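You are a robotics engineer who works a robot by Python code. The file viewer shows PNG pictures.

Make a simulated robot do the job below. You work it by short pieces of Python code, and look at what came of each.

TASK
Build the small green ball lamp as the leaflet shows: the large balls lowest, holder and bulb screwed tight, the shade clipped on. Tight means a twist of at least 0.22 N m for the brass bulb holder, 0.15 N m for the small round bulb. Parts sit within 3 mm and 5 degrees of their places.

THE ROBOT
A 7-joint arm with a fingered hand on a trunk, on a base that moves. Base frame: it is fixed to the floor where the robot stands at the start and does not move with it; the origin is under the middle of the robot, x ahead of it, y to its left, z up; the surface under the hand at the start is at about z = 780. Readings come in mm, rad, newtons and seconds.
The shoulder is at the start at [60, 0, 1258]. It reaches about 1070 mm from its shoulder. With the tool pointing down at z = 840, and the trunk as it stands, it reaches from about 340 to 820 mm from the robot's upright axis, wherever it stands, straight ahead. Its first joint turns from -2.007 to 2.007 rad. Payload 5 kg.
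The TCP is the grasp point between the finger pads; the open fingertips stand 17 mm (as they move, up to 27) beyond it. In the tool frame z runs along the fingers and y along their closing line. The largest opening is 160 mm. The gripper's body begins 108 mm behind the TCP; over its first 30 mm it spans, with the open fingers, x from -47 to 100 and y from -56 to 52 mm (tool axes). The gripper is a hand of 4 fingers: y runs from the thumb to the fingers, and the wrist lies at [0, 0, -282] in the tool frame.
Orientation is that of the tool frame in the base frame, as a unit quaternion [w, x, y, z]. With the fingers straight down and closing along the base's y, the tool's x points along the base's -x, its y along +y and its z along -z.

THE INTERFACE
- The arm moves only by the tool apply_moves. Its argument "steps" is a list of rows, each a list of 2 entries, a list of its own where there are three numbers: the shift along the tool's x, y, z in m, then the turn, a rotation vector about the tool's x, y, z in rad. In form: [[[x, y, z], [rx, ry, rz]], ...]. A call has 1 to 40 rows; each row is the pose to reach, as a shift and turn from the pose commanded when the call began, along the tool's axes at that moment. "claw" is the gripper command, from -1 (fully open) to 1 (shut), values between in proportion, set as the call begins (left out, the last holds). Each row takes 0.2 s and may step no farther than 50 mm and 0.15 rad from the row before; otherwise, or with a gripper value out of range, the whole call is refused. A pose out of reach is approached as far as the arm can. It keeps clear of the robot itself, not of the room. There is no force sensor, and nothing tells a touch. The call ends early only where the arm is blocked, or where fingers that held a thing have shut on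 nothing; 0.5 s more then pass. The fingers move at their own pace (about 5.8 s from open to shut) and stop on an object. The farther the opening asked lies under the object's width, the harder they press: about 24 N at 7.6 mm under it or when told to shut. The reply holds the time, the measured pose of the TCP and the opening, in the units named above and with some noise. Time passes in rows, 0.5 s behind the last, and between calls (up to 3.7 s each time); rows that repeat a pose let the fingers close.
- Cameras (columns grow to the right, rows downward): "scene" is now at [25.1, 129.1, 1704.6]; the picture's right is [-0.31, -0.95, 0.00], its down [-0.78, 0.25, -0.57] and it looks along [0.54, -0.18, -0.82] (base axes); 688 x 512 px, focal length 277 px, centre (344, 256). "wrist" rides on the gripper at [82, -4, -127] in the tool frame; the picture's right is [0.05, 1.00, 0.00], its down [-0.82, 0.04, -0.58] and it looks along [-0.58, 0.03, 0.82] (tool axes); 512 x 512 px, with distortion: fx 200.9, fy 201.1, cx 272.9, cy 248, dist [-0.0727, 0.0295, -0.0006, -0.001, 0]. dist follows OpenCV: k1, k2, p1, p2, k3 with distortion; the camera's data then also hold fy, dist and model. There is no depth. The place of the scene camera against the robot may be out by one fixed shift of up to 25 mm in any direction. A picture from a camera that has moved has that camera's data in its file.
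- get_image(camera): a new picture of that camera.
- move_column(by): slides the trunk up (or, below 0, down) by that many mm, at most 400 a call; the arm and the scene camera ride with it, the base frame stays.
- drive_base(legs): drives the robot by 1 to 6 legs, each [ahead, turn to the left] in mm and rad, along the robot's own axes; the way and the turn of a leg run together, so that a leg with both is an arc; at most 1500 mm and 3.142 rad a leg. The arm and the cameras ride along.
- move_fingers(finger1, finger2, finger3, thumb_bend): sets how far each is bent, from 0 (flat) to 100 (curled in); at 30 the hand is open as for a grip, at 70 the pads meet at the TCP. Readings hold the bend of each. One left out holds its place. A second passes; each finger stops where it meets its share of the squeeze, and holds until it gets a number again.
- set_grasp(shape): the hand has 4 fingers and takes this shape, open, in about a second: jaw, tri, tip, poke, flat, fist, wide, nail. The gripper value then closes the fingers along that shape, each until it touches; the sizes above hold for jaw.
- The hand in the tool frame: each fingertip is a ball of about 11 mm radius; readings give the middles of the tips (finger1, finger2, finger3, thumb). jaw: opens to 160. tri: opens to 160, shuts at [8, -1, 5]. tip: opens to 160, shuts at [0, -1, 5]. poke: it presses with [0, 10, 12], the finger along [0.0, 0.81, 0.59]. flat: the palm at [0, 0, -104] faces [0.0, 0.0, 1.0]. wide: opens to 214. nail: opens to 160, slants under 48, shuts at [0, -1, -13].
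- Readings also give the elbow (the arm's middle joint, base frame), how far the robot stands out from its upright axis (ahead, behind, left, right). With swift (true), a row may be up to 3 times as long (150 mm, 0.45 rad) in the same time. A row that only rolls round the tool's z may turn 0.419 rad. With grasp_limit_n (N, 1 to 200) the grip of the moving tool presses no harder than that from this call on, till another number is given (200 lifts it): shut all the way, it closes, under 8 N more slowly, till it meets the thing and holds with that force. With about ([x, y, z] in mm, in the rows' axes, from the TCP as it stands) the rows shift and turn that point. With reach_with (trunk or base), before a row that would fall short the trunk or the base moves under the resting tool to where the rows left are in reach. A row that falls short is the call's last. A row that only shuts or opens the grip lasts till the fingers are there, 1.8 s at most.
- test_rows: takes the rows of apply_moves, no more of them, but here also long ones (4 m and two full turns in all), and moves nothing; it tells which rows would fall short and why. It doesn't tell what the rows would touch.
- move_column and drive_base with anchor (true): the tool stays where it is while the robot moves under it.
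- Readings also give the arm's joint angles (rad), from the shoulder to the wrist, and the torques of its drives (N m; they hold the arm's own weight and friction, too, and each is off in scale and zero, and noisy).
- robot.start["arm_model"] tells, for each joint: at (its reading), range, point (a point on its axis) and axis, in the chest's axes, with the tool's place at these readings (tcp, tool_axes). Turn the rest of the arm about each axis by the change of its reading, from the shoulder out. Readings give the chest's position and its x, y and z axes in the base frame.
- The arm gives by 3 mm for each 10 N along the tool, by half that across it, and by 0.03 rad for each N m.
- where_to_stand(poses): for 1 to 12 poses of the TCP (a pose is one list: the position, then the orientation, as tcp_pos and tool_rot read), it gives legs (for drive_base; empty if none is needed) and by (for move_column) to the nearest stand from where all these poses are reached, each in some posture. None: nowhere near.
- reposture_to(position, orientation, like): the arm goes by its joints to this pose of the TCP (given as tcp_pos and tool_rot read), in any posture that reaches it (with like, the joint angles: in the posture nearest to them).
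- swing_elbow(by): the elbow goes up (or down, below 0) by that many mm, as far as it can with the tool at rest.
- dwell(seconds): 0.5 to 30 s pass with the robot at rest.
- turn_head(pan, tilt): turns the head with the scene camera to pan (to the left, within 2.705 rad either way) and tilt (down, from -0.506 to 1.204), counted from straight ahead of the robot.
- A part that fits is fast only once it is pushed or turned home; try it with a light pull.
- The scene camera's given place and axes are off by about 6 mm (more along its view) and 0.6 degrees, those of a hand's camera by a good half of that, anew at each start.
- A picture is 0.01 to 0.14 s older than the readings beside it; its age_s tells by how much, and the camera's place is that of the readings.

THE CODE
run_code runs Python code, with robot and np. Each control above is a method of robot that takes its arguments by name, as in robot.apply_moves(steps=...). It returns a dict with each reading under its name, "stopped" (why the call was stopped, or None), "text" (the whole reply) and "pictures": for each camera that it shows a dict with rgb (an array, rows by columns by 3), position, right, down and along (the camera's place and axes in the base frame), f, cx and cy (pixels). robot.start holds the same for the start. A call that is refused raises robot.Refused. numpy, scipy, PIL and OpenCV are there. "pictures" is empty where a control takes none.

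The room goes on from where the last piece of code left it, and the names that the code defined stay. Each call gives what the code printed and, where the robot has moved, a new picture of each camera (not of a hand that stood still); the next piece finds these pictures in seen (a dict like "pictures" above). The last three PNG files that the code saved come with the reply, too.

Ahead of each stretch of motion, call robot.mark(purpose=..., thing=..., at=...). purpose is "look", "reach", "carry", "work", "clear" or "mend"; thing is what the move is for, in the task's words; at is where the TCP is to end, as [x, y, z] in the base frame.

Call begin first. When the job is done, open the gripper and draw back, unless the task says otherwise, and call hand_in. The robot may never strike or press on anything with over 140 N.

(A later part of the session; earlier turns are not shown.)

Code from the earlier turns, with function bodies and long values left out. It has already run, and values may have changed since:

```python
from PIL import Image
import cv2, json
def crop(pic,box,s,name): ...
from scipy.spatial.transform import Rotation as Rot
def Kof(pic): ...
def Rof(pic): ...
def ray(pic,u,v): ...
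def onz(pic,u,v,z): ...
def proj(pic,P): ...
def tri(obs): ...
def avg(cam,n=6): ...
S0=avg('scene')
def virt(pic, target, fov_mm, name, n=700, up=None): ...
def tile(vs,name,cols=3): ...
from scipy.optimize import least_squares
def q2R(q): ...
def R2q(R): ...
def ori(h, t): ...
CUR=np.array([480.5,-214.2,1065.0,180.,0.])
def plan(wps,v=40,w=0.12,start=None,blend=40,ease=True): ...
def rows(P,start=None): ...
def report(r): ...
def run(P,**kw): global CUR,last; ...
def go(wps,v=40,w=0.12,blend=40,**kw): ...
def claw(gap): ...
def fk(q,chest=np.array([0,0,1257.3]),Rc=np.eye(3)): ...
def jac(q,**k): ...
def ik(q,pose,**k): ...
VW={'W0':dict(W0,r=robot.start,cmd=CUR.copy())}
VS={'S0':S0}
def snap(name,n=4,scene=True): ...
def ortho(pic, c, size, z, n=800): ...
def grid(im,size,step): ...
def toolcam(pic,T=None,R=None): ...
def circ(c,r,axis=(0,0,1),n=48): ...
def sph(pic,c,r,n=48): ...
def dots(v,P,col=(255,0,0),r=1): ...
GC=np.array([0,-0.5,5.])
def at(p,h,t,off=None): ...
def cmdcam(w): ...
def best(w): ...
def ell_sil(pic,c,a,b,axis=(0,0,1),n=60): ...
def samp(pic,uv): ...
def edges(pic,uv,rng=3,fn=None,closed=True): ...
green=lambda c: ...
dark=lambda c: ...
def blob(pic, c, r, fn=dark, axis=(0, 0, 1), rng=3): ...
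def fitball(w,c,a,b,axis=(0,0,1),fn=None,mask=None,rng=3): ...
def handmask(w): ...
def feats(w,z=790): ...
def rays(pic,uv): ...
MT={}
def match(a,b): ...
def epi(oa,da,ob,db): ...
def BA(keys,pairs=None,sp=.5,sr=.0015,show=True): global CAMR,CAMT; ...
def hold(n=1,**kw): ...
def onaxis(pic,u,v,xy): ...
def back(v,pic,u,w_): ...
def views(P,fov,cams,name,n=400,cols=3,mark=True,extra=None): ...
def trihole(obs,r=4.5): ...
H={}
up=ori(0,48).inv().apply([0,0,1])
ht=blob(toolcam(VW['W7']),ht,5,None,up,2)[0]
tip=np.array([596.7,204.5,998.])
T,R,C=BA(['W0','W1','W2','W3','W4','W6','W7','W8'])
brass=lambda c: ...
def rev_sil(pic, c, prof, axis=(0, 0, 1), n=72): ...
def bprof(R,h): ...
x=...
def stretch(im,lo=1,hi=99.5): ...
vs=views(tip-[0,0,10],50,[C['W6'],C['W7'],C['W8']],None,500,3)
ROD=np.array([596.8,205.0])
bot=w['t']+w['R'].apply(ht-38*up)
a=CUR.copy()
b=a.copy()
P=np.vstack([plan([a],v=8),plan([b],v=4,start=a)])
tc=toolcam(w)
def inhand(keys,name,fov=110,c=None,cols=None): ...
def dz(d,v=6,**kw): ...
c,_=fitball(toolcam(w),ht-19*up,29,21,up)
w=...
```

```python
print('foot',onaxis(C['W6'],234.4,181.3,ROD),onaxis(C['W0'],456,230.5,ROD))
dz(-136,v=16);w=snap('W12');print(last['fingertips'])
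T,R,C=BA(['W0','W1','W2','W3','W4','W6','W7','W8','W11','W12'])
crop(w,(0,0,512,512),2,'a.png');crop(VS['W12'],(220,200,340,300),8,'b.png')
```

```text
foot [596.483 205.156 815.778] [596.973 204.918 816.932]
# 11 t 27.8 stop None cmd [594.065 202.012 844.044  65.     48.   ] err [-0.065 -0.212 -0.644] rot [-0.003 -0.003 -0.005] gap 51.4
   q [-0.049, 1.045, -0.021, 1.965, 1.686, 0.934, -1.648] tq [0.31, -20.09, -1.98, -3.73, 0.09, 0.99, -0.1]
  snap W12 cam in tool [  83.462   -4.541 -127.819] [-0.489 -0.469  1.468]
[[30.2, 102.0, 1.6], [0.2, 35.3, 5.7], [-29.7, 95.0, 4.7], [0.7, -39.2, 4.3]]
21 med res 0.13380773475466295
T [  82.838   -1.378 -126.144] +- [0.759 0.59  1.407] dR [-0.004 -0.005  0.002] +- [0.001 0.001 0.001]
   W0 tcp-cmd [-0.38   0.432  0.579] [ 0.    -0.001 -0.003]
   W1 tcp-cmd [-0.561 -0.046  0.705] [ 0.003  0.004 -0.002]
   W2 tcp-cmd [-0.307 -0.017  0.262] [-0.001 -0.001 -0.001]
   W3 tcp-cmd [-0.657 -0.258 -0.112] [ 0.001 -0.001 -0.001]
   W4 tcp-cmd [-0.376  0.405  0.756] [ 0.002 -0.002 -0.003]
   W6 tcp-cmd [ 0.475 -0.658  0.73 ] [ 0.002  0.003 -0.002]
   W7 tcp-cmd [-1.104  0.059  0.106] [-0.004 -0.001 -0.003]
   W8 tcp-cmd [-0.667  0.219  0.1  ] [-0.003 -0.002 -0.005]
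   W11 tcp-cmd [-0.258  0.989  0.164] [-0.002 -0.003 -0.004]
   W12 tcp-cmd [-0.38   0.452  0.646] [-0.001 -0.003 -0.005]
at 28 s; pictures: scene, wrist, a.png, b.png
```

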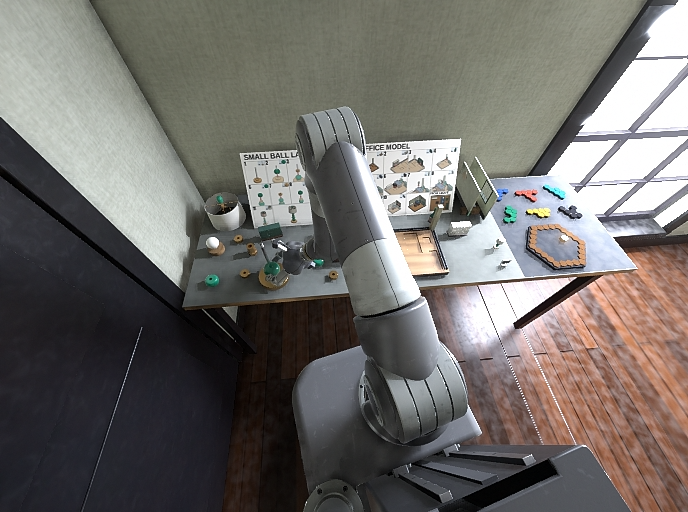

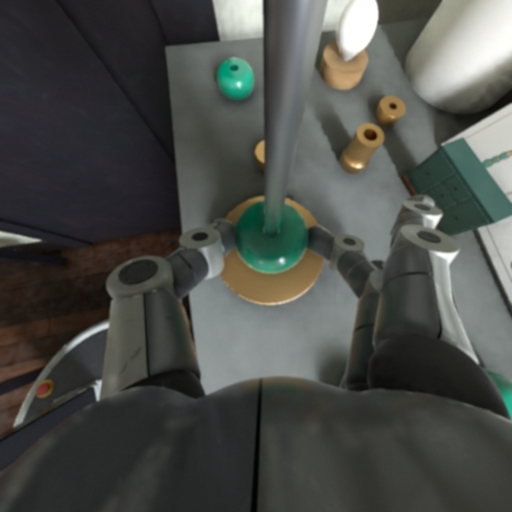

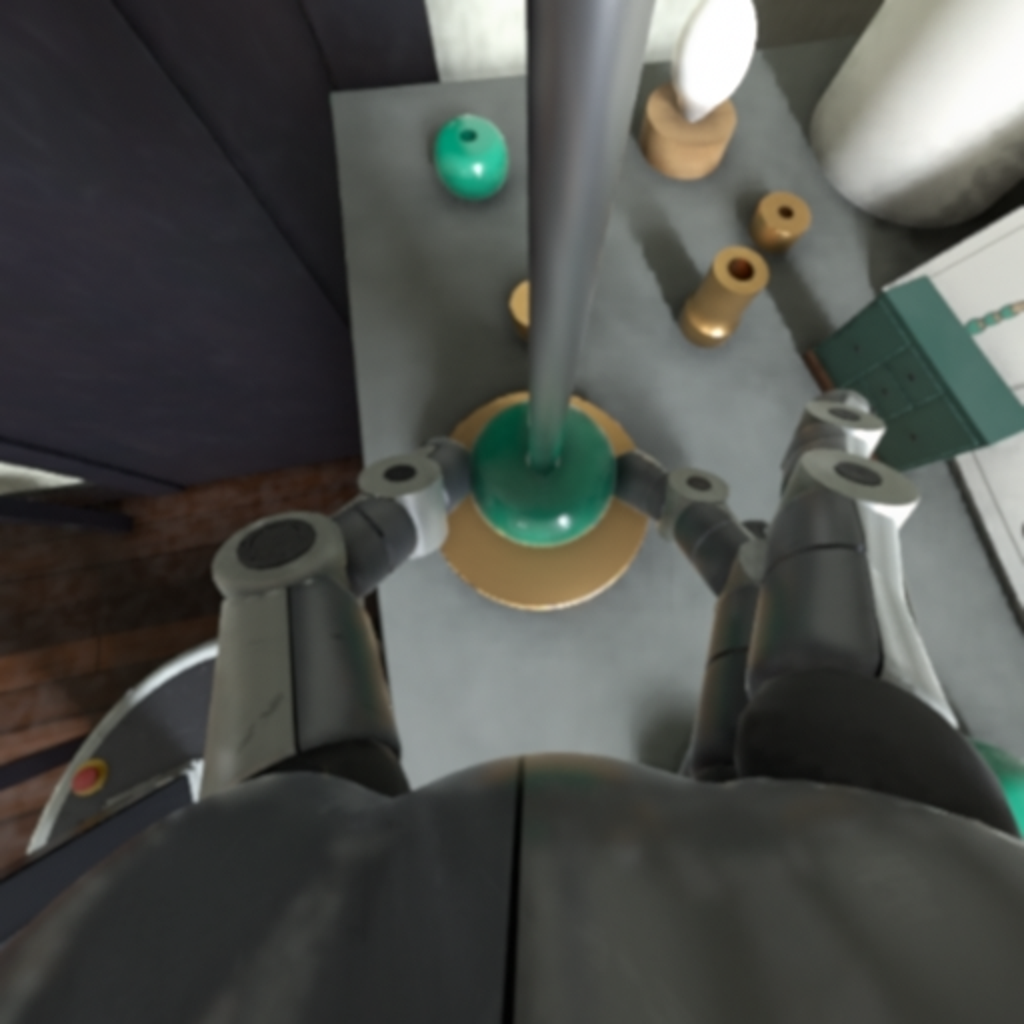

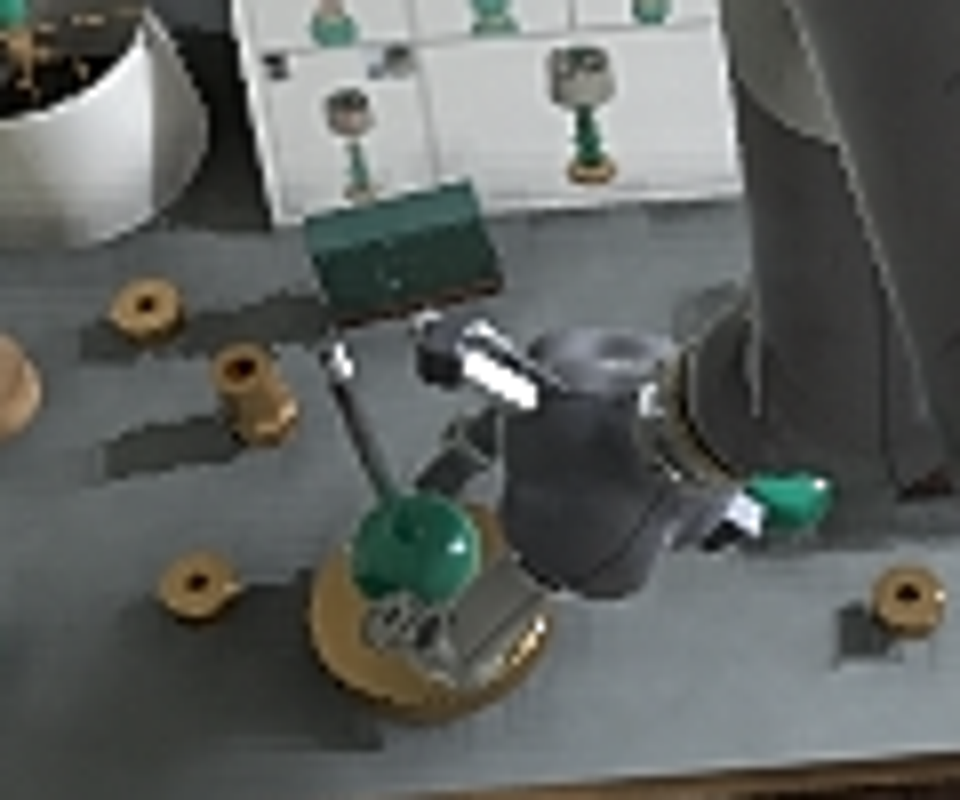

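```python
dz(-4.5,v=3)
robot.mark(purpose='clear',thing='first large green ball',at=[560,130,880])
hold(1,claw=claw(76));w=snap('W13');print(last['fingertips'],last['bend'])
print(fitball(toolcam(VW['W12']),ht-19*up,29,21,up),fitball(toolcam(w),ht-19*up,29,21,up))
W6,W7,W11,W12,W8=C['W6'],C['W7'],C['W11'],C['W12'],C['W8']
for n,o in dict(ballC=[(W6,190,111),(W7,249.5,140),(W12,234.5,67.8)],sp3=[(W6,273.5,105),(W7,339,162),(W12,393,106)],holder=[(W6,262.5,123),(W7,319,185),(W12,370.5,134.3)],ballB=[(W7,315,324),(W8,316.5,347),(W11,323,366.5)]).items():
    H[n],e=trihole(o,7 if n=='holder' else 4.5);print(n,H[n],e)
tile(views(H['sp3']-[0,0,10],70,[W12],None,500,mark=False)+views(H['holder']-[0,0,25],80,[W12],None,500,mark=False)+views([795,410,825],120,[W12],None,500,mark=False),'a.png')
v=virt(W8,[880,120,900],420,'b.png',n=1200)
```

```text
# 12 t 28.7 stop None cmd [594.065 202.012 839.544  65.     48.   ] err [0.235 0.688 1.956] rot [-0.003 -0.001 -0.006] gap 51.4
   q [-0.051, 1.054, -0.021, 1.96, 1.691, 0.934, -1.651] tq [0.13, -19.85, -0.8, -3.34, 0.03, 1.23, -0.07]
# 13 t 30.3 stop None cmd [594.065 202.012 839.544  65.     48.   ] err [ 0.335 -0.612  0.656] rot [-0.003 -0.001 -0.006] gap 75.2
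   q [-0.049, 1.056, -0.023, 1.96, 1.689, 0.935, -1.653] tq [-0.72, -19.77, -1.3, -4.09, 0.24, 1.27, -0.01]
  snap W13 cam in tool [  83.267   -4.184 -126.318] [-0.488 -0.467  1.466]
[[29.1, 124.1, -14.5], [-0.1, 48.2, 5.2], [-30.3, 124.0, -14.1], [0.0, -49.7, 4.2]] [2.0, 51.0, 2.0, 51.0]
(array([-1.906,  1.298,  8.05 ]), np.float64(0.20532827397033598)) (array([-6.132,  1.005, 13.142]), np.float64(0.29655529770990363))
ballC [644.389 430.088 805.228] [0.35, 0.19, 0.18]
sp3 [817.123 317.611 793.332] [0.04, 0.02, 0.05]
holder [736.867 271.123 823.271] [0.19, 0.16, 0.1]
ballB [613.021  31.852 801.302] [0.3, 0.11, 0.22]
at 30 s; pictures: scene, wrist, a.png, b.png
```

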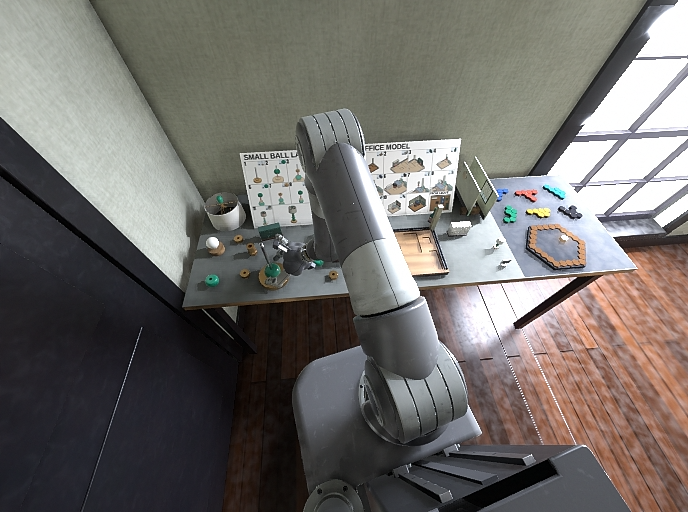

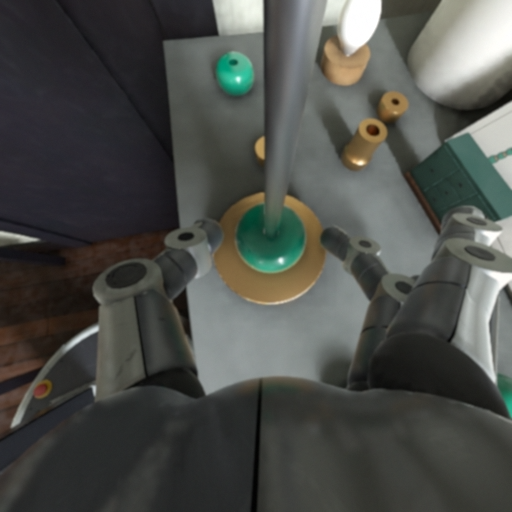

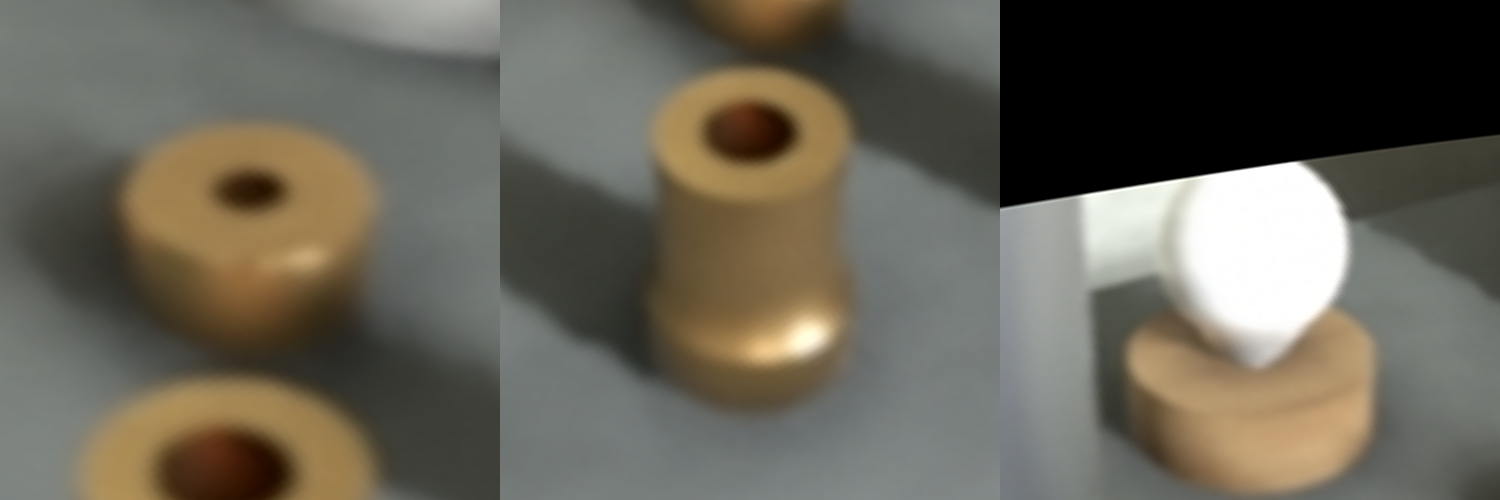

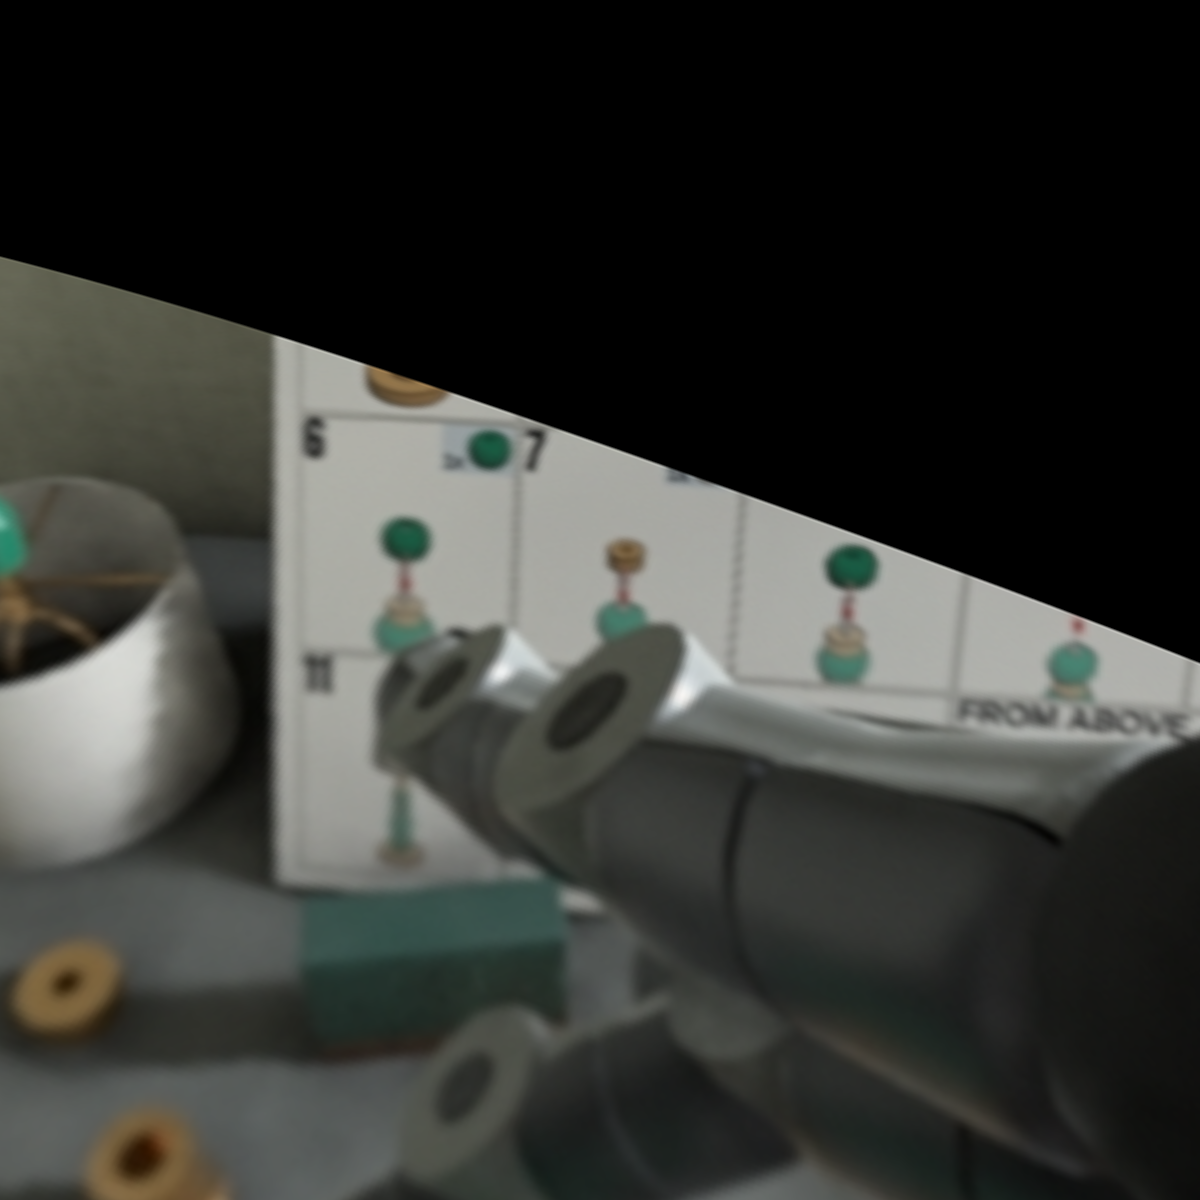

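```python
Pc,e=tri([(W6,147,109.5),(W7,208,124),(W8,205,133.5),(W11,196,123.5),(W12,165.5,46)]);print(Pc,e)
views(Pc,40,[W6,W7,W8,W11,W12],'a.png',350,3,extra=np.array([Pc+s*np.array(d) for s in range(3,20,3) for d in([.976,-.218,0],[-.218,-.976,0])]))
# all matched points near table level
pts=[]
for (a,b),(da,db) in MT.items():
    if a in C and b in C and len(da)>5:
        A=da@Rof(C[a]).T;B=db@Rof(C[b]).T;e=epi(C[a]['position'],A,C[b]['position'],B)
        for i in range(len(A)):
            if abs(e[i])<.3 and np.degrees(np.arccos(A[i]@B[i]))>8:
                s=np.linalg.lstsq(np.c_[A[i],-B[i]],C[b]['position']-C[a]['position'],rcond=None)[0];pts.append(C[a]['position']+s[0]*A[i])
pts=np.array(pts);print(np.sort(pts[(pts[:,2]>750)&(pts[:,2]<800),2]).round(1));print(np.sort(pts[pts[:,2]<100,2]).round(0))
h=H['sp3'];h2=H['holder']
tile(views(h-[0,0,10],70,[W12,W6],None,500,extra=np.vstack([circ(h,18),circ(h-[0,0,18],15)]))+views(h2-[0,0,25],80,[W12,W6],None,500,extra=np.vstack([circ(h2,15),circ(h2,7),circ(h2-[0,0,48],16)])),'b.png',2)
```

```text
[576.85  547.642 773.296] [1.03, 1.04, 1.47, 1.78, 0.57]
[769.7 770.1 770.7 776.2 776.8 778.1 778.2 780.1 780.4 780.8 783.4 784.8 785.8 785.8 785.9 791.8 792.  792.2 792.9 793.  793.6 793.6 793.7 795.2
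 795.4 795.5 795.7 795.9 796.3 796.6 796.7 797.2 797.4 797.4 797.5 797.5 798.  798.  798.3 799.1 799.5]
[-19. -17. -15. -13. -12. -11. -11. -10. -10. -10. -10. -10.  -9.  -9.  -9.  -8.  -8.  -8.  -8.  -8.  -7.  -7.  -7.  -6.  -6.  -6.  -6.  -6.  -6.
  -6.  -5.  -5.  -5.  -2.  -2.  -2.  -1.   1.  20.  24.  26.  30.]
at 30 s; pictures: a.png, b.png
```

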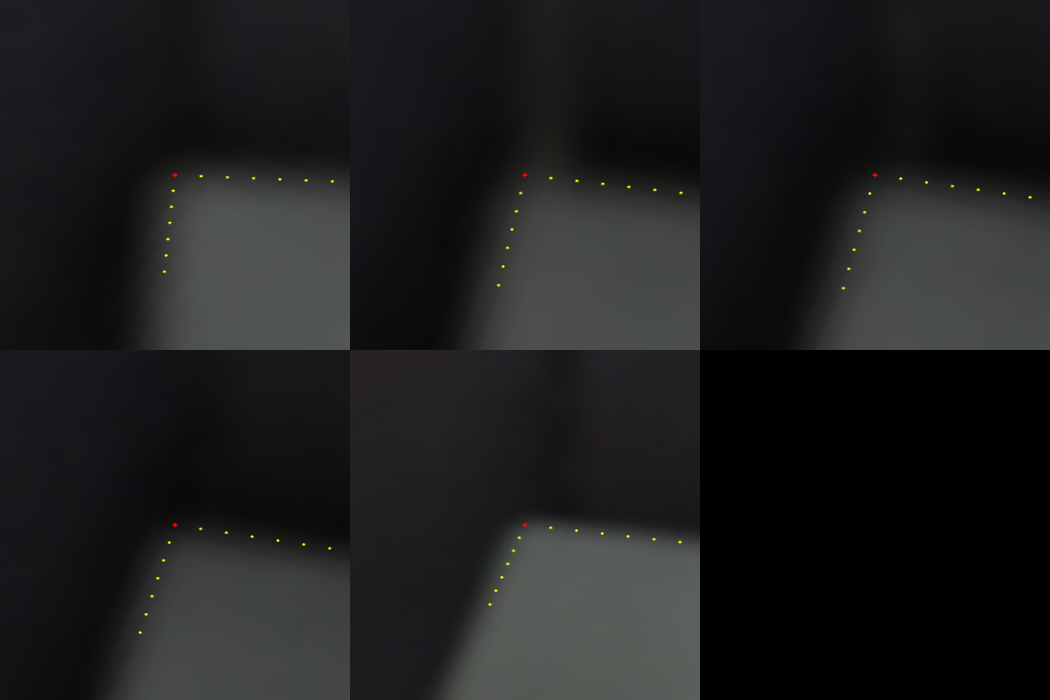

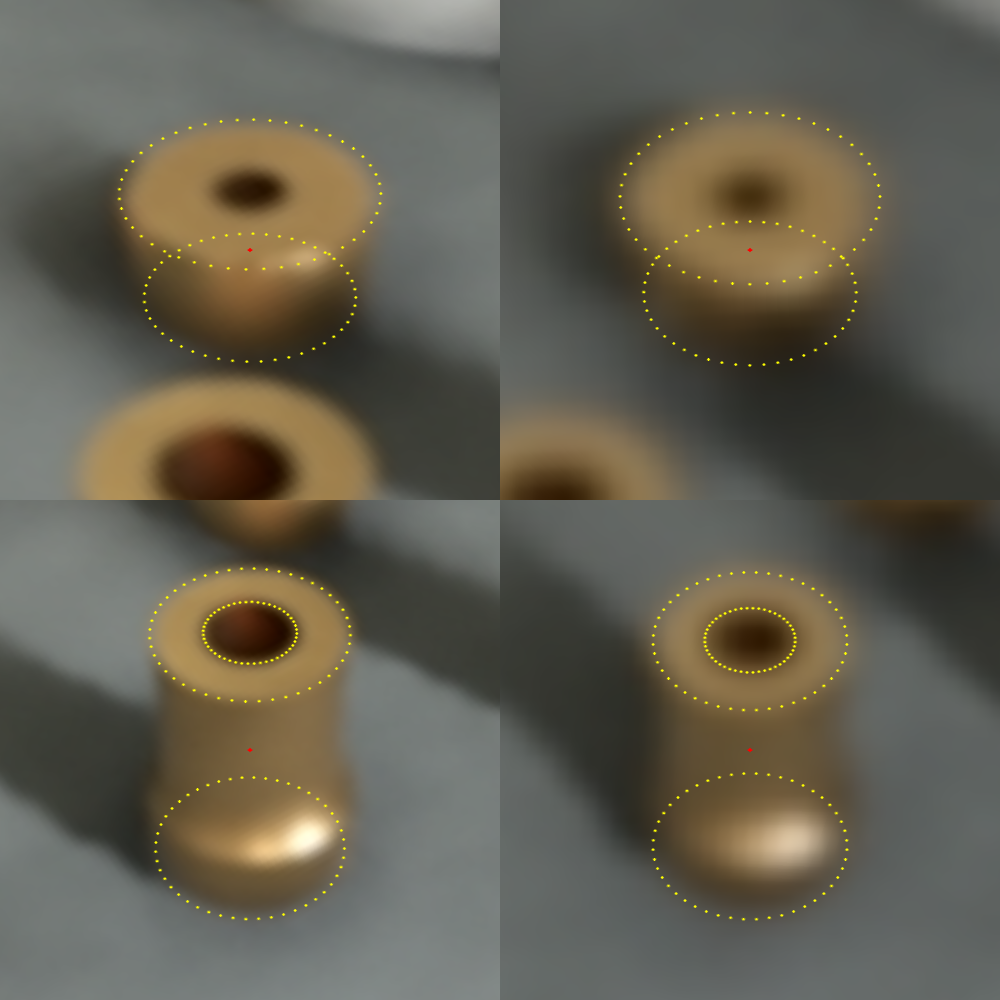

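```python
H['ballA']=np.array([724.8,-7.2,816]);H['ballB']=np.array([611.6,33.2,806.5]);H['sp1']=np.array([534.8,-5.8,796]);H['sp2']=onz(W7,268.5,190.5,795)
sp={'ballA':(701,516),'ballB':(689,645),'ballC':(153,745),'sp1':(767,720),'sp2':(323,714),'sp3':(291,541),'holder':(350,581)}
X=np.array([H[k] for k in sp]+[[*ROD,998],[577,547.6,777]]);U=np.array([(180+x/5,130+y/5) for x,y in list(sp.values())+[(408,568),(13,885)]])
def scn(pic,x):
    M=Rot.from_rotvec(x[3:]).as_matrix()@Rof(pic);return dict(pic,position=pic['position']+x[:3],right=M[:,0],down=M[:,1],along=M[:,2])
s=least_squares(lambda x:np.r_[((proj(scn(S0,x),X)-U)/.4).ravel(),x[:3]/15,x[3:]/.01],np.zeros(6));SX=s.x;print(SX,s.fun[:18]*.4)
def mapimg(pic,c,size,z,n=1000,step=50):
    im=grid(ortho(pic,c,size,z,n),size,step)
    for k in np.arange(-(size//2//step)*step,size/2,step):
        x=int(n/2+k*n/size);cv2.putText(im,str(int(c[1]-k)),(x+2,14),0,.45,(255,255,255),1);cv2.putText(im,str(int(c[0]-k)),(2,x-2),0,.45,(255,255,255),1)
    return im
Image.fromarray(mapimg(scn(VS['W2'],SX),[750,200],800,779)).save('a.png')
tile([mapimg(C['W0'],[650,-50],400,830,600),mapimg(W6,[650,-50],400,830,600)],'b.png',2)
```

```text
[ -2.267 -12.23    3.759   0.002   0.019   0.004] [-0.184 -0.224 -0.171 -0.136  0.834  0.053 -0.446 -0.016  0.205  0.159  0.374  0.022  0.371  0.107  0.112 -0.267 -1.018  0.312]
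at 30 s; pictures: a.png, b.png
```

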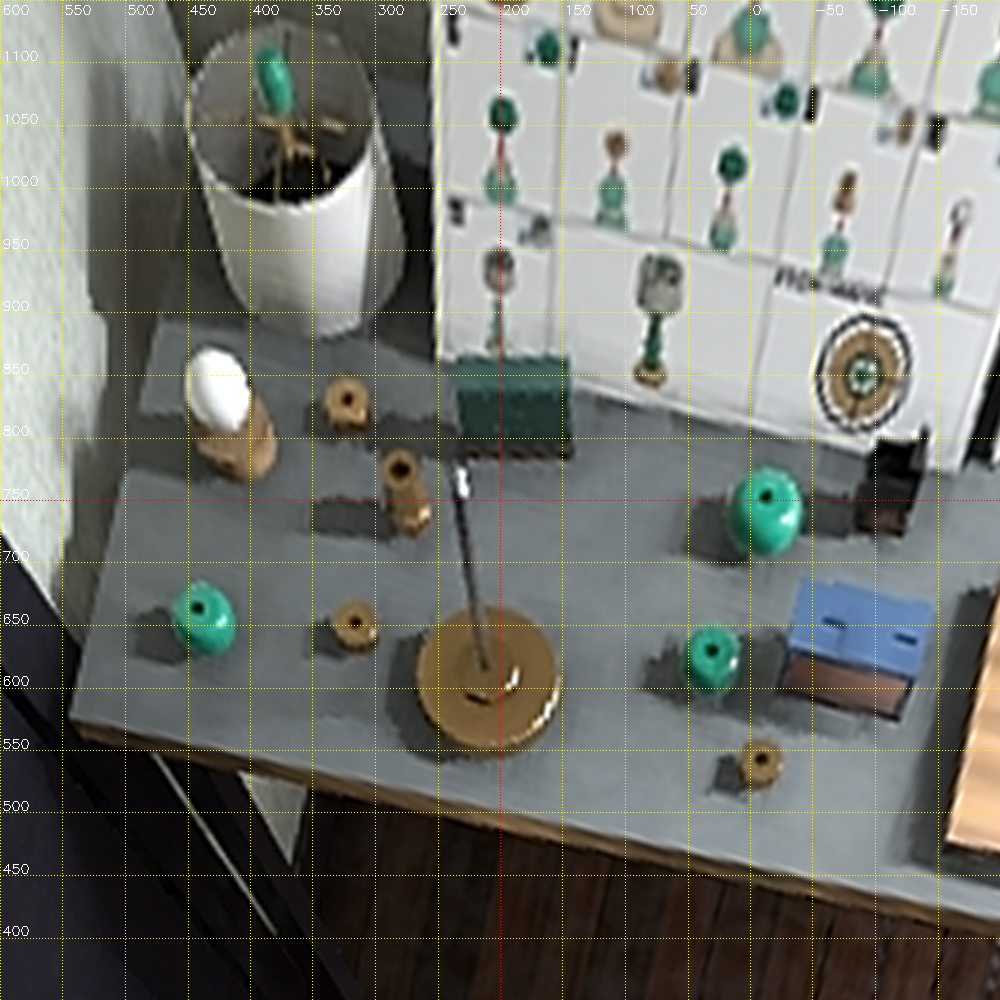

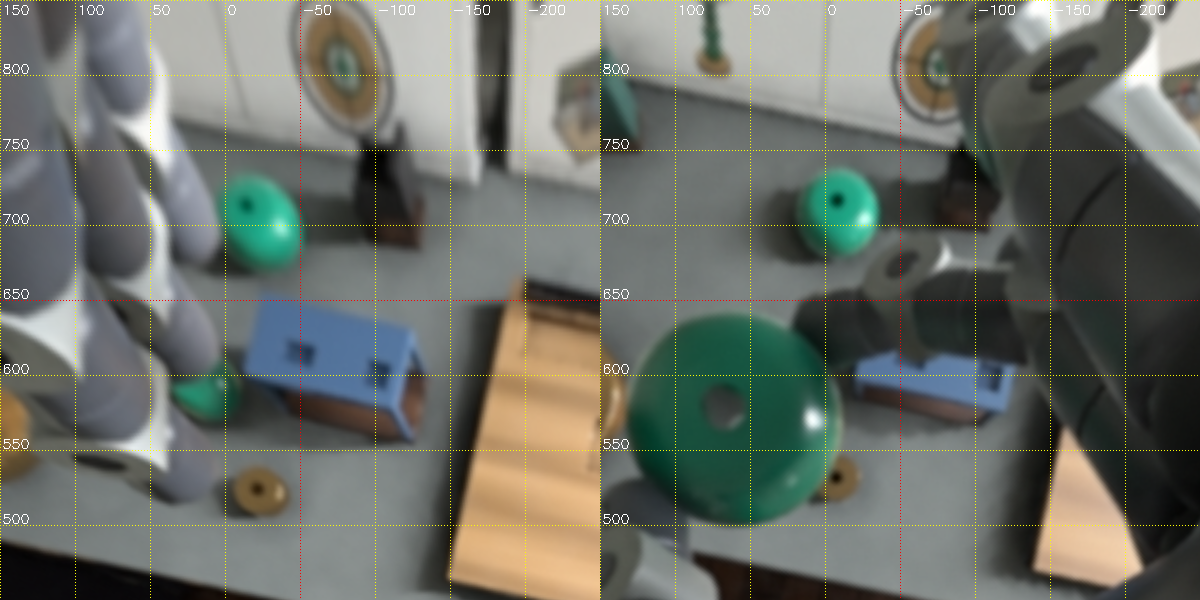

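```python
def sim(P,every=4):
    q=last['joint angles'];ch=np.array(last['chest position']);Rc=np.array(last['chest axes']).T
    for i,p in enumerate(P):
        q,e=ik(q,p,chest=ch,Rc=Rc)
        if i%every==0 or i==len(P)-1:print(p,q,round(e,4))
    return q
b=CUR.copy();b[:3]+=[-30,-65,50]
P=plan([b,at([528,-6,870],0,44)],v=35)
sim(np.vstack([P,plan([at([535,-6,792],0,44)],start=P[-1])]))
t=robot.test_rows(steps=rows(np.vstack([P,plan([at([535,-6,792],0,44)],start=P[-1])])))['text'];print(t)
if t.startswith('every'):
    robot.mark(purpose='reach',thing='first brass spacer',at=[535,-6,795])
    run(P,claw=claw(60))
    last=robot.move_fingers(finger1=30,finger3=100);print(last['text'])
    w=snap('W14');crop(w,(0,0,512,512),2,'a.png')
```

```text
[590.291 193.837 845.833  65.     48.   ] [-0.035  1.043 -0.027  1.974  1.664  0.946 -1.652] 0.0
[556.206 108.131 885.872  51.681  47.18 ] [ 0.064  0.898 -0.082  2.23   1.813  1.018 -1.782] 0.0
[540.245  50.553 879.936  25.84   45.59 ] [ 0.011  0.895 -0.103  2.411  2.307  1.144 -1.898] 0.0
[525.837  -1.746 874.125   2.153  44.133] [-0.055  0.906 -0.078  2.485  2.736  1.2   -1.839] 0.0
[530.36   -6.5   808.597   0.     44.   ] [-0.064  1.11  -0.07   2.36   2.756  1.291 -1.852] 0.0
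[531.527  -6.5   795.597   0.     44.   ] [-0.064  1.148 -0.07   2.332  2.754  1.303 -1.855] 0.0
every row is in reach
fingertips at the last pose, as now bent (base frame): [[543.0, -130.0, 827.0], [536.0, -54.0, 792.0], [499.0, -130.0, 786.0], [534.0, 44.0, 793.0]]
# 14 t 33.6 stop None cmd [524.527  -6.5   873.597   0.     44.   ] err [ 0.173  0.    -0.997] rot [ 0.001 -0.001 -0.002] gap 60.3
   q [-0.077, 0.902, -0.089, 2.492, 2.773, 1.196, -1.812] tq [-0.52, -15.56, -2.38, -1.19, 0.27, 1.06, -0.1]
t: 34.8
tcp_pos: [525.0, -6.4, 872.6]
tool_rot: [0.0, 0.927, -0.001, 0.375]
finger_gap: 133.4
shape: fingers
bend: [20.0, 55.0, 20.0, 55.0]
fingertips: [[29.8, 102.8, 1.0], [-0.1, 39.9, 6.3], [-30.6, 102.3, 1.5], [-0.5, -43.1, 4.5]]
joint angles: [-0.079, 0.902, -0.089, 2.492, 2.775, 1.196, -1.812]
joint torques: [-1.23, -15.56, -2.52, -0.89, 0.12, 1.19, -0.09]
elbow: [387.7, 21.9, 1466.5]
trunk travel left (down, up): [-867.0, 123.0]
robot x, y, heading: [-0.3, 3.3, -0.001]
stands out: [564.0, 302.0, 345.0, 345.0]
chest position: [0.4, 0.8, 1257.9]
chest axes: [[1.0, 0.0, -0.0001], [0.0, 1.0, -0.0001], [0.0001, 0.0001, 1.0]]
head pan, tilt: [-0.312, 0.965]
  snap W14 cam in tool [  82.421   -5.556 -129.658] [-0.493 -0.468  1.466]
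at 35 s; pictures: scene, wrist, a.png
```

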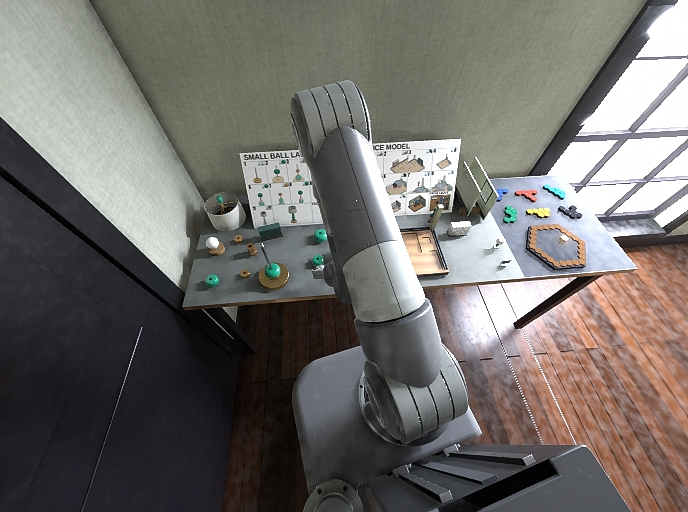

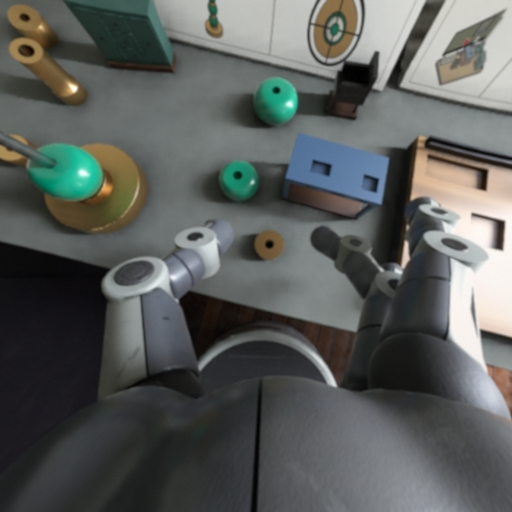

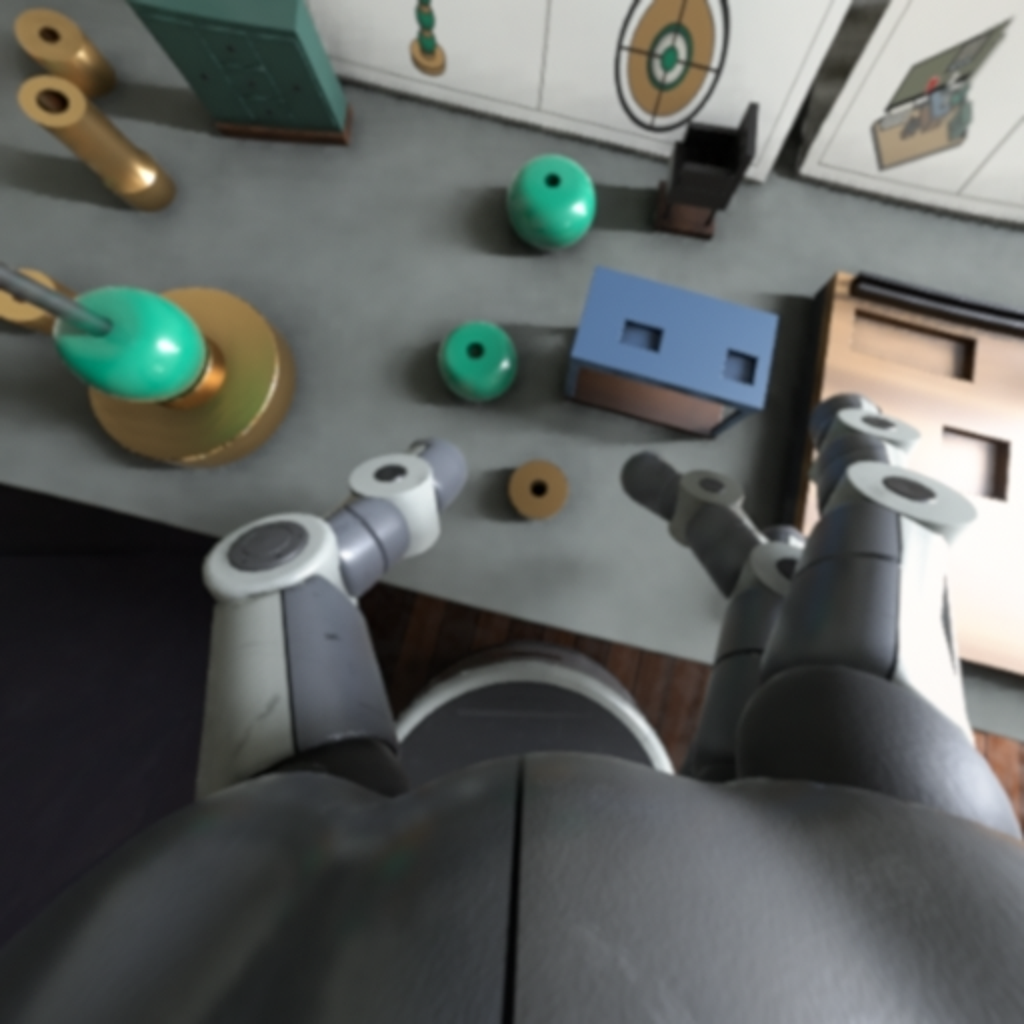

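```python
T,R,C=BA(['W0','W1','W2','W3','W4','W6','W7','W8','W11','W12','W14']);CAMT,CAMR=T,R
def retri(n,keys,r=4.5):
    P=H[n];o=[]
    for k in keys:
        w=C[k];c,rr,_=blob(w,P,r,rng=3);o.append((w,*proj(w,c)[0]))
    P,e=tri(o);print(n,P,e);return P
for n,ks in dict(sp1=['W0','W7','W14'],ballA=['W0','W6','W14'],ballB=['W7','W8','W11','W14'],sp3=['W6','W7','W12','W14'],ballC=['W6','W7','W11','W12']).items(): H[n]=retri(n,ks)
H['holder']=retri('holder',['W6','W7','W12','W14'],7)
w=C['W14'];c,e=fitball(w,[*ROD,830],29,21);print(c,onaxis(w,*proj(w,c)[0],ROD))
c,e=fitball(w,H['ballA']-[0,0,18],29,21);print(c,onaxis(w,*proj(w,c)[0],H['ballA'][:2]))
tile(views([*ROD,830],140,[w],None,700,extra=np.array([[*ROD,z] for z in range(780,1000,10)]))+views([800,90,830],160,[w],None,700),'a.png',2)
r=robot.get_image(camera='wrist');print(r.keys());Image.fromarray(r['pictures']['wrist']['rgb']).save('b.png')
```

```text
24 med res 0.14152302755036664
T [  83.046   -1.495 -126.709] +- [0.71  0.478 1.311] dR [-0.003 -0.005  0.001] +- [0.001 0.001 0.001]
   W0 tcp-cmd [-0.365  0.393  0.441] [ 0.    -0.001 -0.003]
   W1 tcp-cmd [-0.541 -0.079  0.63 ] [ 0.003  0.004 -0.002]
   W2 tcp-cmd [-0.295 -0.016  0.294] [-0.001 -0.    -0.002]
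   W3 tcp-cmd [-0.664 -0.277 -0.09 ] [ 0.001 -0.001 -0.001]
   W4 tcp-cmd [-0.391  0.38   0.766] [ 0.002 -0.002 -0.003]
   W6 tcp-cmd [ 0.493 -0.665  0.675] [ 0.002  0.003 -0.003]
   W7 tcp-cmd [-1.115  0.055  0.091] [-0.004 -0.001 -0.003]
   W8 tcp-cmd [-0.666  0.217  0.096] [-0.003 -0.001 -0.005]
   W11 tcp-cmd [-0.253  0.994  0.175] [-0.002 -0.003 -0.004]
   W12 tcp-cmd [-0.284  0.419  0.675] [-0.001 -0.002 -0.005]
   W14 tcp-cmd [-0.399  0.949  0.515] [-0.    -0.001 -0.002]
sp1 [534.38   -5.633 799.529] [0.29, 0.57, 0.58]
ballA [724.884  -7.193 815.706] [0.76, 0.88, 1.04]
ballB [612.136  33.636 806.982] [0.63, 0.31, 0.52, 0.54]
sp3 [814.413 316.045 796.813] [0.68, 0.5, 0.61, 0.96]
ballC [643.936 429.77  806.178] [0.44, 0.16, 0.4, 0.07]
holder [734.803 269.893 826.443] [0.74, 0.37, 0.41, 0.86]
[595.184 206.809 827.633] [594.78  205.953 828.426]
[720.03   -6.625 802.992] [724.89   -6.682 798.227]
dict_keys(['stopped', 'text', 'taken', 'pictures'])
at 35 s; pictures: a.png, b.png
```

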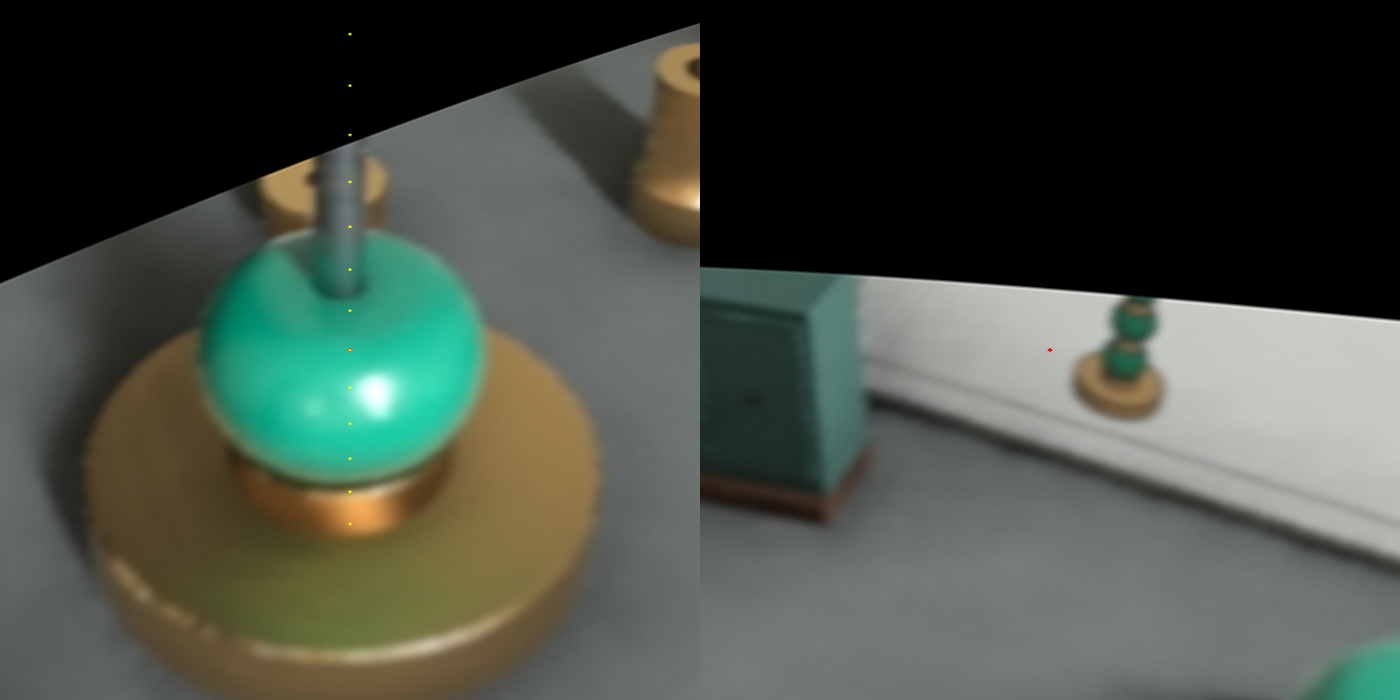

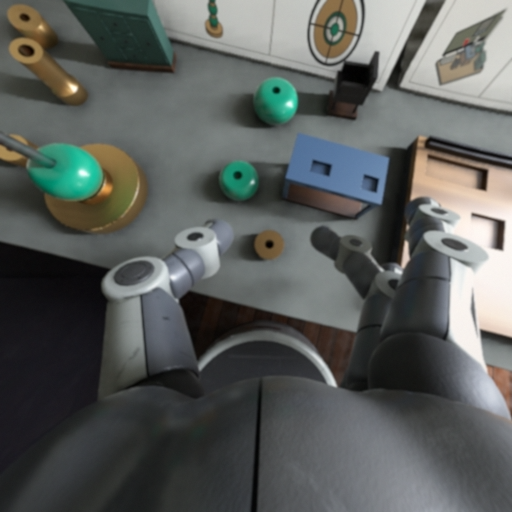

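```python
go([at([533,-6.3,838],0,44)],v=4);print(last['fingertips'],last['bend'],last['shape']);w=snap('W15',scene=False)
```

```text
# 15 t 37.5 stop None cmd [529.527  -6.8   841.597   0.     44.   ] err [0.473 0.2   0.203] rot [ 0.001 -0.001 -0.002] gap 121.8
   q [-0.073, 1.005, -0.082, 2.426, 2.766, 1.241, -1.827] tq [-0.79, -15.31, -1.83, -1.22, 0.3, 1.2, 0.03]
[[29.9, 89.8, 6.6], [-0.1, 39.9, 6.3], [-30.1, 38.5, 16.1], [-0.5, -43.1, 4.5]] [30.0, 55.0, 54.0, 55.0] fingers
  snap W15 cam in tool [  83.362   -5.558 -128.33 ] [-0.493 -0.468  1.466]
at 37 s; pictures: scene, wrist
```

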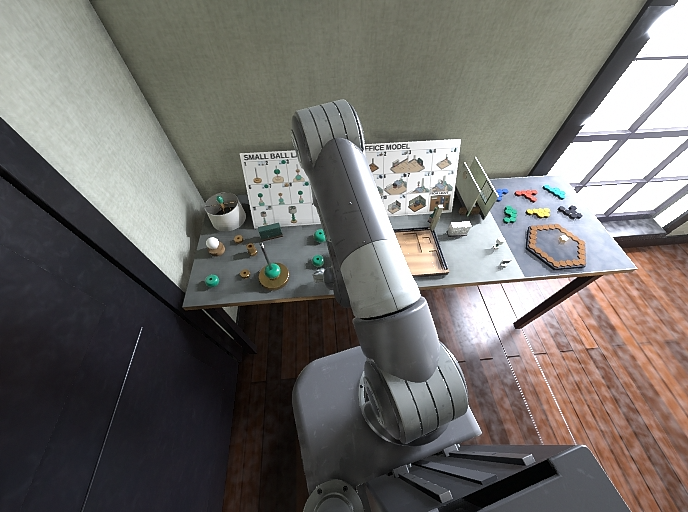

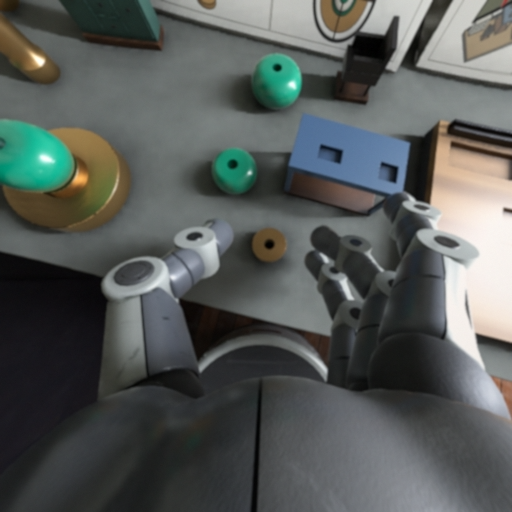

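```python
go([at([534,-6.3,822],0,44)],v=1.25);print(last['fingertips'],last['bend'],last['shape']);w=snap('W16',scene=False)
TP={}
def addtie(n,keys,r=4.5):
    for k in keys:
        w=C.get(k) or best(VW[k]);c,rr,e=blob(w,H[n],r,rng=3)
        if np.linalg.norm(c-H[n])<5 and e<.2: TP.setdefault(n,{})[k]=proj(w,c)[0]
        else: print('skip',n,k,c,rr,e)
for n,ks in dict(sp1=['W0','W7','W14','W15','W16'],ballA=['W0','W6','W14','W15','W16'],ballB=['W7','W8','W11','W14','W15','W16'],sp3=['W6','W7','W8','W11','W12','W14'],ballC=['W6','W7','W8','W11','W12']).items(): addtie(n,ks)
addtie('holder',['W6','W7','W8','W11','W12','W14'],7)
H['ballD']=np.array([399,-573.5,815]);addtie('ballD',['W0','W1','W2','W3','W4'])
def BA(keys,sp=.5,sr=.0012,show=(),maxn=60):
    global CAMT,CAMR,C
    pairs=[(a,b) for i,a in enumerate(keys) for b in keys[i+1:] if np.linalg.norm(VW[a]['position']-VW[b]['position'])>8]
    pairs=[p for p in pairs if len(match(*p)[0])>=6]
    B={k:best(VW[k]) for k in keys};R0=Rot.from_rotvec([-0.491,-0.4655,1.466]);n=len(keys);ix={k:i for i,k in enumerate(keys)}
    Bt=np.array([B[k]['t'] for k in keys]);BR=Rot.concatenate([B[k]['R'] for k in keys])
    ia=np.concatenate([[ix[a]]*len(MT[a,b][0]) for a,b in pairs]);ib=np.concatenate([[ix[b]]*len(MT[a,b][0]) for a,b in pairs])
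    da=np.vstack([MT[p][0] for p in pairs]);db=np.vstack([MT[p][1] for p in pairs])
    names=[m for m in TP if sum(k in ix for k in TP[m])>=2]
    ti=np.array([(j,ix[k]) for j,m in enumerate(names) for k in TP[m] if k in ix]);td=np.vstack([rays(VW[k],TP[m][k]) for m in names for k in TP[m] if k in ix])
    H0=np.array([H[m] for m in names])
    def cams(x):
        T=np.array([82,-4,-127.])+x[:3]*2.5;R=R0*Rot.from_rotvec(x[3:6]*.005);y=x[6:6+6*n].reshape(n,6)
        Rt=Rot.from_rotvec(y[:,3:]*sr)*BR;t=Bt+y[:,:3]*sp
        return T,R,t+Rt.apply(T),(Rt*R).as_matrix(),t,Rt
    def res(x):
        T,R,o,M,_,_=cams(x);A=np.einsum('nij,nj->ni',M[ia],da);Bv=np.einsum('nij,nj->ni',M[ib],db)
        t=o[ib]-o[ia];na=np.cross(t,A);nb=np.cross(t,Bv);e=201*np.sum(na*Bv,1)/np.sqrt((na**2).sum(1)+(nb**2).sum(1))
        X=H0+x[6+6*n:].reshape(-1,3);c=np.einsum('nji,nj->ni',M[ti[:,1]],X[ti[:,0]]-o[ti[:,1]])
        return np.r_[e,2.5*201*(c[:,:2]/c[:,2:]-td[:,:2]/td[:,2:]).ravel()]
    x=np.zeros(6+6*n+3*len(names))
    for s in(2,1,.5,.35,.35):
        wt=1/np.sqrt(s*s+res(x)**2);sol=least_squares(lambda x:np.r_[res(x)*wt,x[:6+6*n]],x,max_nfev=6,method='trf');x=sol.x
    T,R,o,M,t,Rt=cams(x);sd=np.sqrt(np.diag(np.linalg.inv(sol.jac.T@sol.jac)));r=res(x)
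    print('res',np.median(abs(r[:len(ia)])),'tie px',np.std(r[len(ia):])/2.5,'T',T,'+-',sd[:3]*2.5,'dR',x[3:6]*.005)
    CAMT,CAMR=T,R
    for j,m in enumerate(names): H[m]=H0[j]+x[6+6*n+3*j:9+6*n+3*j]
    for i,k in enumerate(keys):
        C[k]=dict(VW[k],position=o[i],right=M[i][:,0],down=M[i][:,1],along=M[i][:,2],t=t[i],R=Rt[i])
        if k in show:print('  ',k,'tcp-cmd',t[i]-VW[k]['cmd'][:3],(Rt[i]*ori(*VW[k]['cmd'][3:]).inv()).as_rotvec(),'vs readings',x[6+6*i:12+6*i])
KEYS=['W0','W1','W2','W3','W4','W6','W7','W8','W11','W12','W14','W15','W16']
BA(KEYS,show=KEYS);print(H)
tile(views([*ROD,830],140,[C['W14'],C['W6']],None,500,extra=np.array([[*ROD,z] for z in range(780,1000,10)]))+views(H['sp1'],60,[C['W16']],None,500,extra=circ(H['sp1'],18)),'a.png',3)
```

```text
# 16 t 41.0 stop None cmd [530.527  -6.8   825.597   0.     44.   ] err [0.473 0.3   0.703] rot [ 0.001 -0.001 -0.002] gap 121.8
   q [-0.079, 1.054, -0.084, 2.395, 2.763, 1.262, -1.829] tq [-0.82, -17.13, -1.73, -0.7, 0.24, 1.07, -0.02]
[[29.9, 89.8, 6.6], [-0.1, 39.9, 6.3], [-29.5, -18.2, -9.7], [-0.5, -43.1, 4.5]] [30.0, 55.0, 82.0, 55.0] fingers
  snap W16 cam in tool [  81.75    -5.056 -127.525] [-0.492 -0.468  1.467]
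res 0.15443945395452763 tie px 0.06269250134859661 T [  83.076   -2.366 -125.94 ] +- [0.548 0.321 0.886] dR [-0.004 -0.004 -0.   ]
   W0 tcp-cmd [-0.234  0.256 -0.012] [ 0.    -0.001 -0.003] vs readings [ 0.251 -0.253 -1.145  0.4   -0.157 -1.783]
   W1 tcp-cmd [-0.258 -0.454  0.748] [ 0.003  0.004 -0.003] vs readings [ 0.587 -0.8    0.37  -0.779  1.092  2.234]
   W2 tcp-cmd [-0.439 -0.059  0.411] [-0.    -0.    -0.001] vs readings [-0.426 -0.229 -0.315 -0.952 -0.533 -0.985]
   W3 tcp-cmd [-0.829 -0.171 -0.072] [ 0.001 -0.001 -0.001] vs readings [ 0.094 -0.248  0.129 -0.032 -0.077  1.649]
   W4 tcp-cmd [-0.401  0.485  0.802] [ 0.002 -0.002 -0.003] vs readings [-0.316  0.653  0.367  0.827 -0.352 -1.637]
   W6 tcp-cmd [ 0.265 -0.369  0.51 ] [ 0.003  0.003 -0.002] vs readings [-0.006  0.197 -1.059 -0.993  1.262  0.513]
   W7 tcp-cmd [-1.007  0.257 -0.019] [-0.004 -0.001 -0.003] vs readings [ 0.39   0.755  0.067  0.288 -0.149  0.985]
   W8 tcp-cmd [-0.783  0.174 -0.102] [-0.003 -0.001 -0.005] vs readings [-1.131 -0.225 -0.273 -0.389  0.603  0.082]
   W11 tcp-cmd [-0.446  0.929  0.554] [-0.002 -0.003 -0.005] vs readings [ 0.477 -0.285  0.906  0.64  -0.162 -1.206]
   W12 tcp-cmd [-0.137  0.5    1.206] [-0.001 -0.003 -0.004] vs readings [-0.027  0.373  1.136  0.932 -1.029 -0.336]
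   W14 tcp-cmd [-0.221  0.541  0.412] [-0.     0.    -0.002] vs readings [ 0.088 -0.505  0.159 -0.684 -0.51  -0.355]
   W15 tcp-cmd [-0.077  0.498  1.009] [ 0.001  0.001 -0.002] vs readings [-0.819 -0.031 -0.196 -0.218 -0.042  0.244]
   W16 tcp-cmd [0.618 0.797 0.858] [ 0.001  0.001 -0.002] vs readings [ 0.838  0.598 -0.147 -0.155  0.264  0.37 ]
{'ballC': array([643.01 , 429.792, 806.786]), 'sp3': array([814.926, 317.944, 795.52 ]), 'holder': array([735.084, 271.493, 825.283]), 'ballA': array([726.858,  -6.26 , 812.431]), 'sp1': array([534.768,  -5.582, 796.539]), 'ballB': array([612.057,  34.404, 806.762]), 'sp2': array([640.496, 311.76 , 795.   ]), 'ballD': array([ 400.616, -574.947,  810.92 ])}
at 41 s; pictures: scene, wrist, a.png
```

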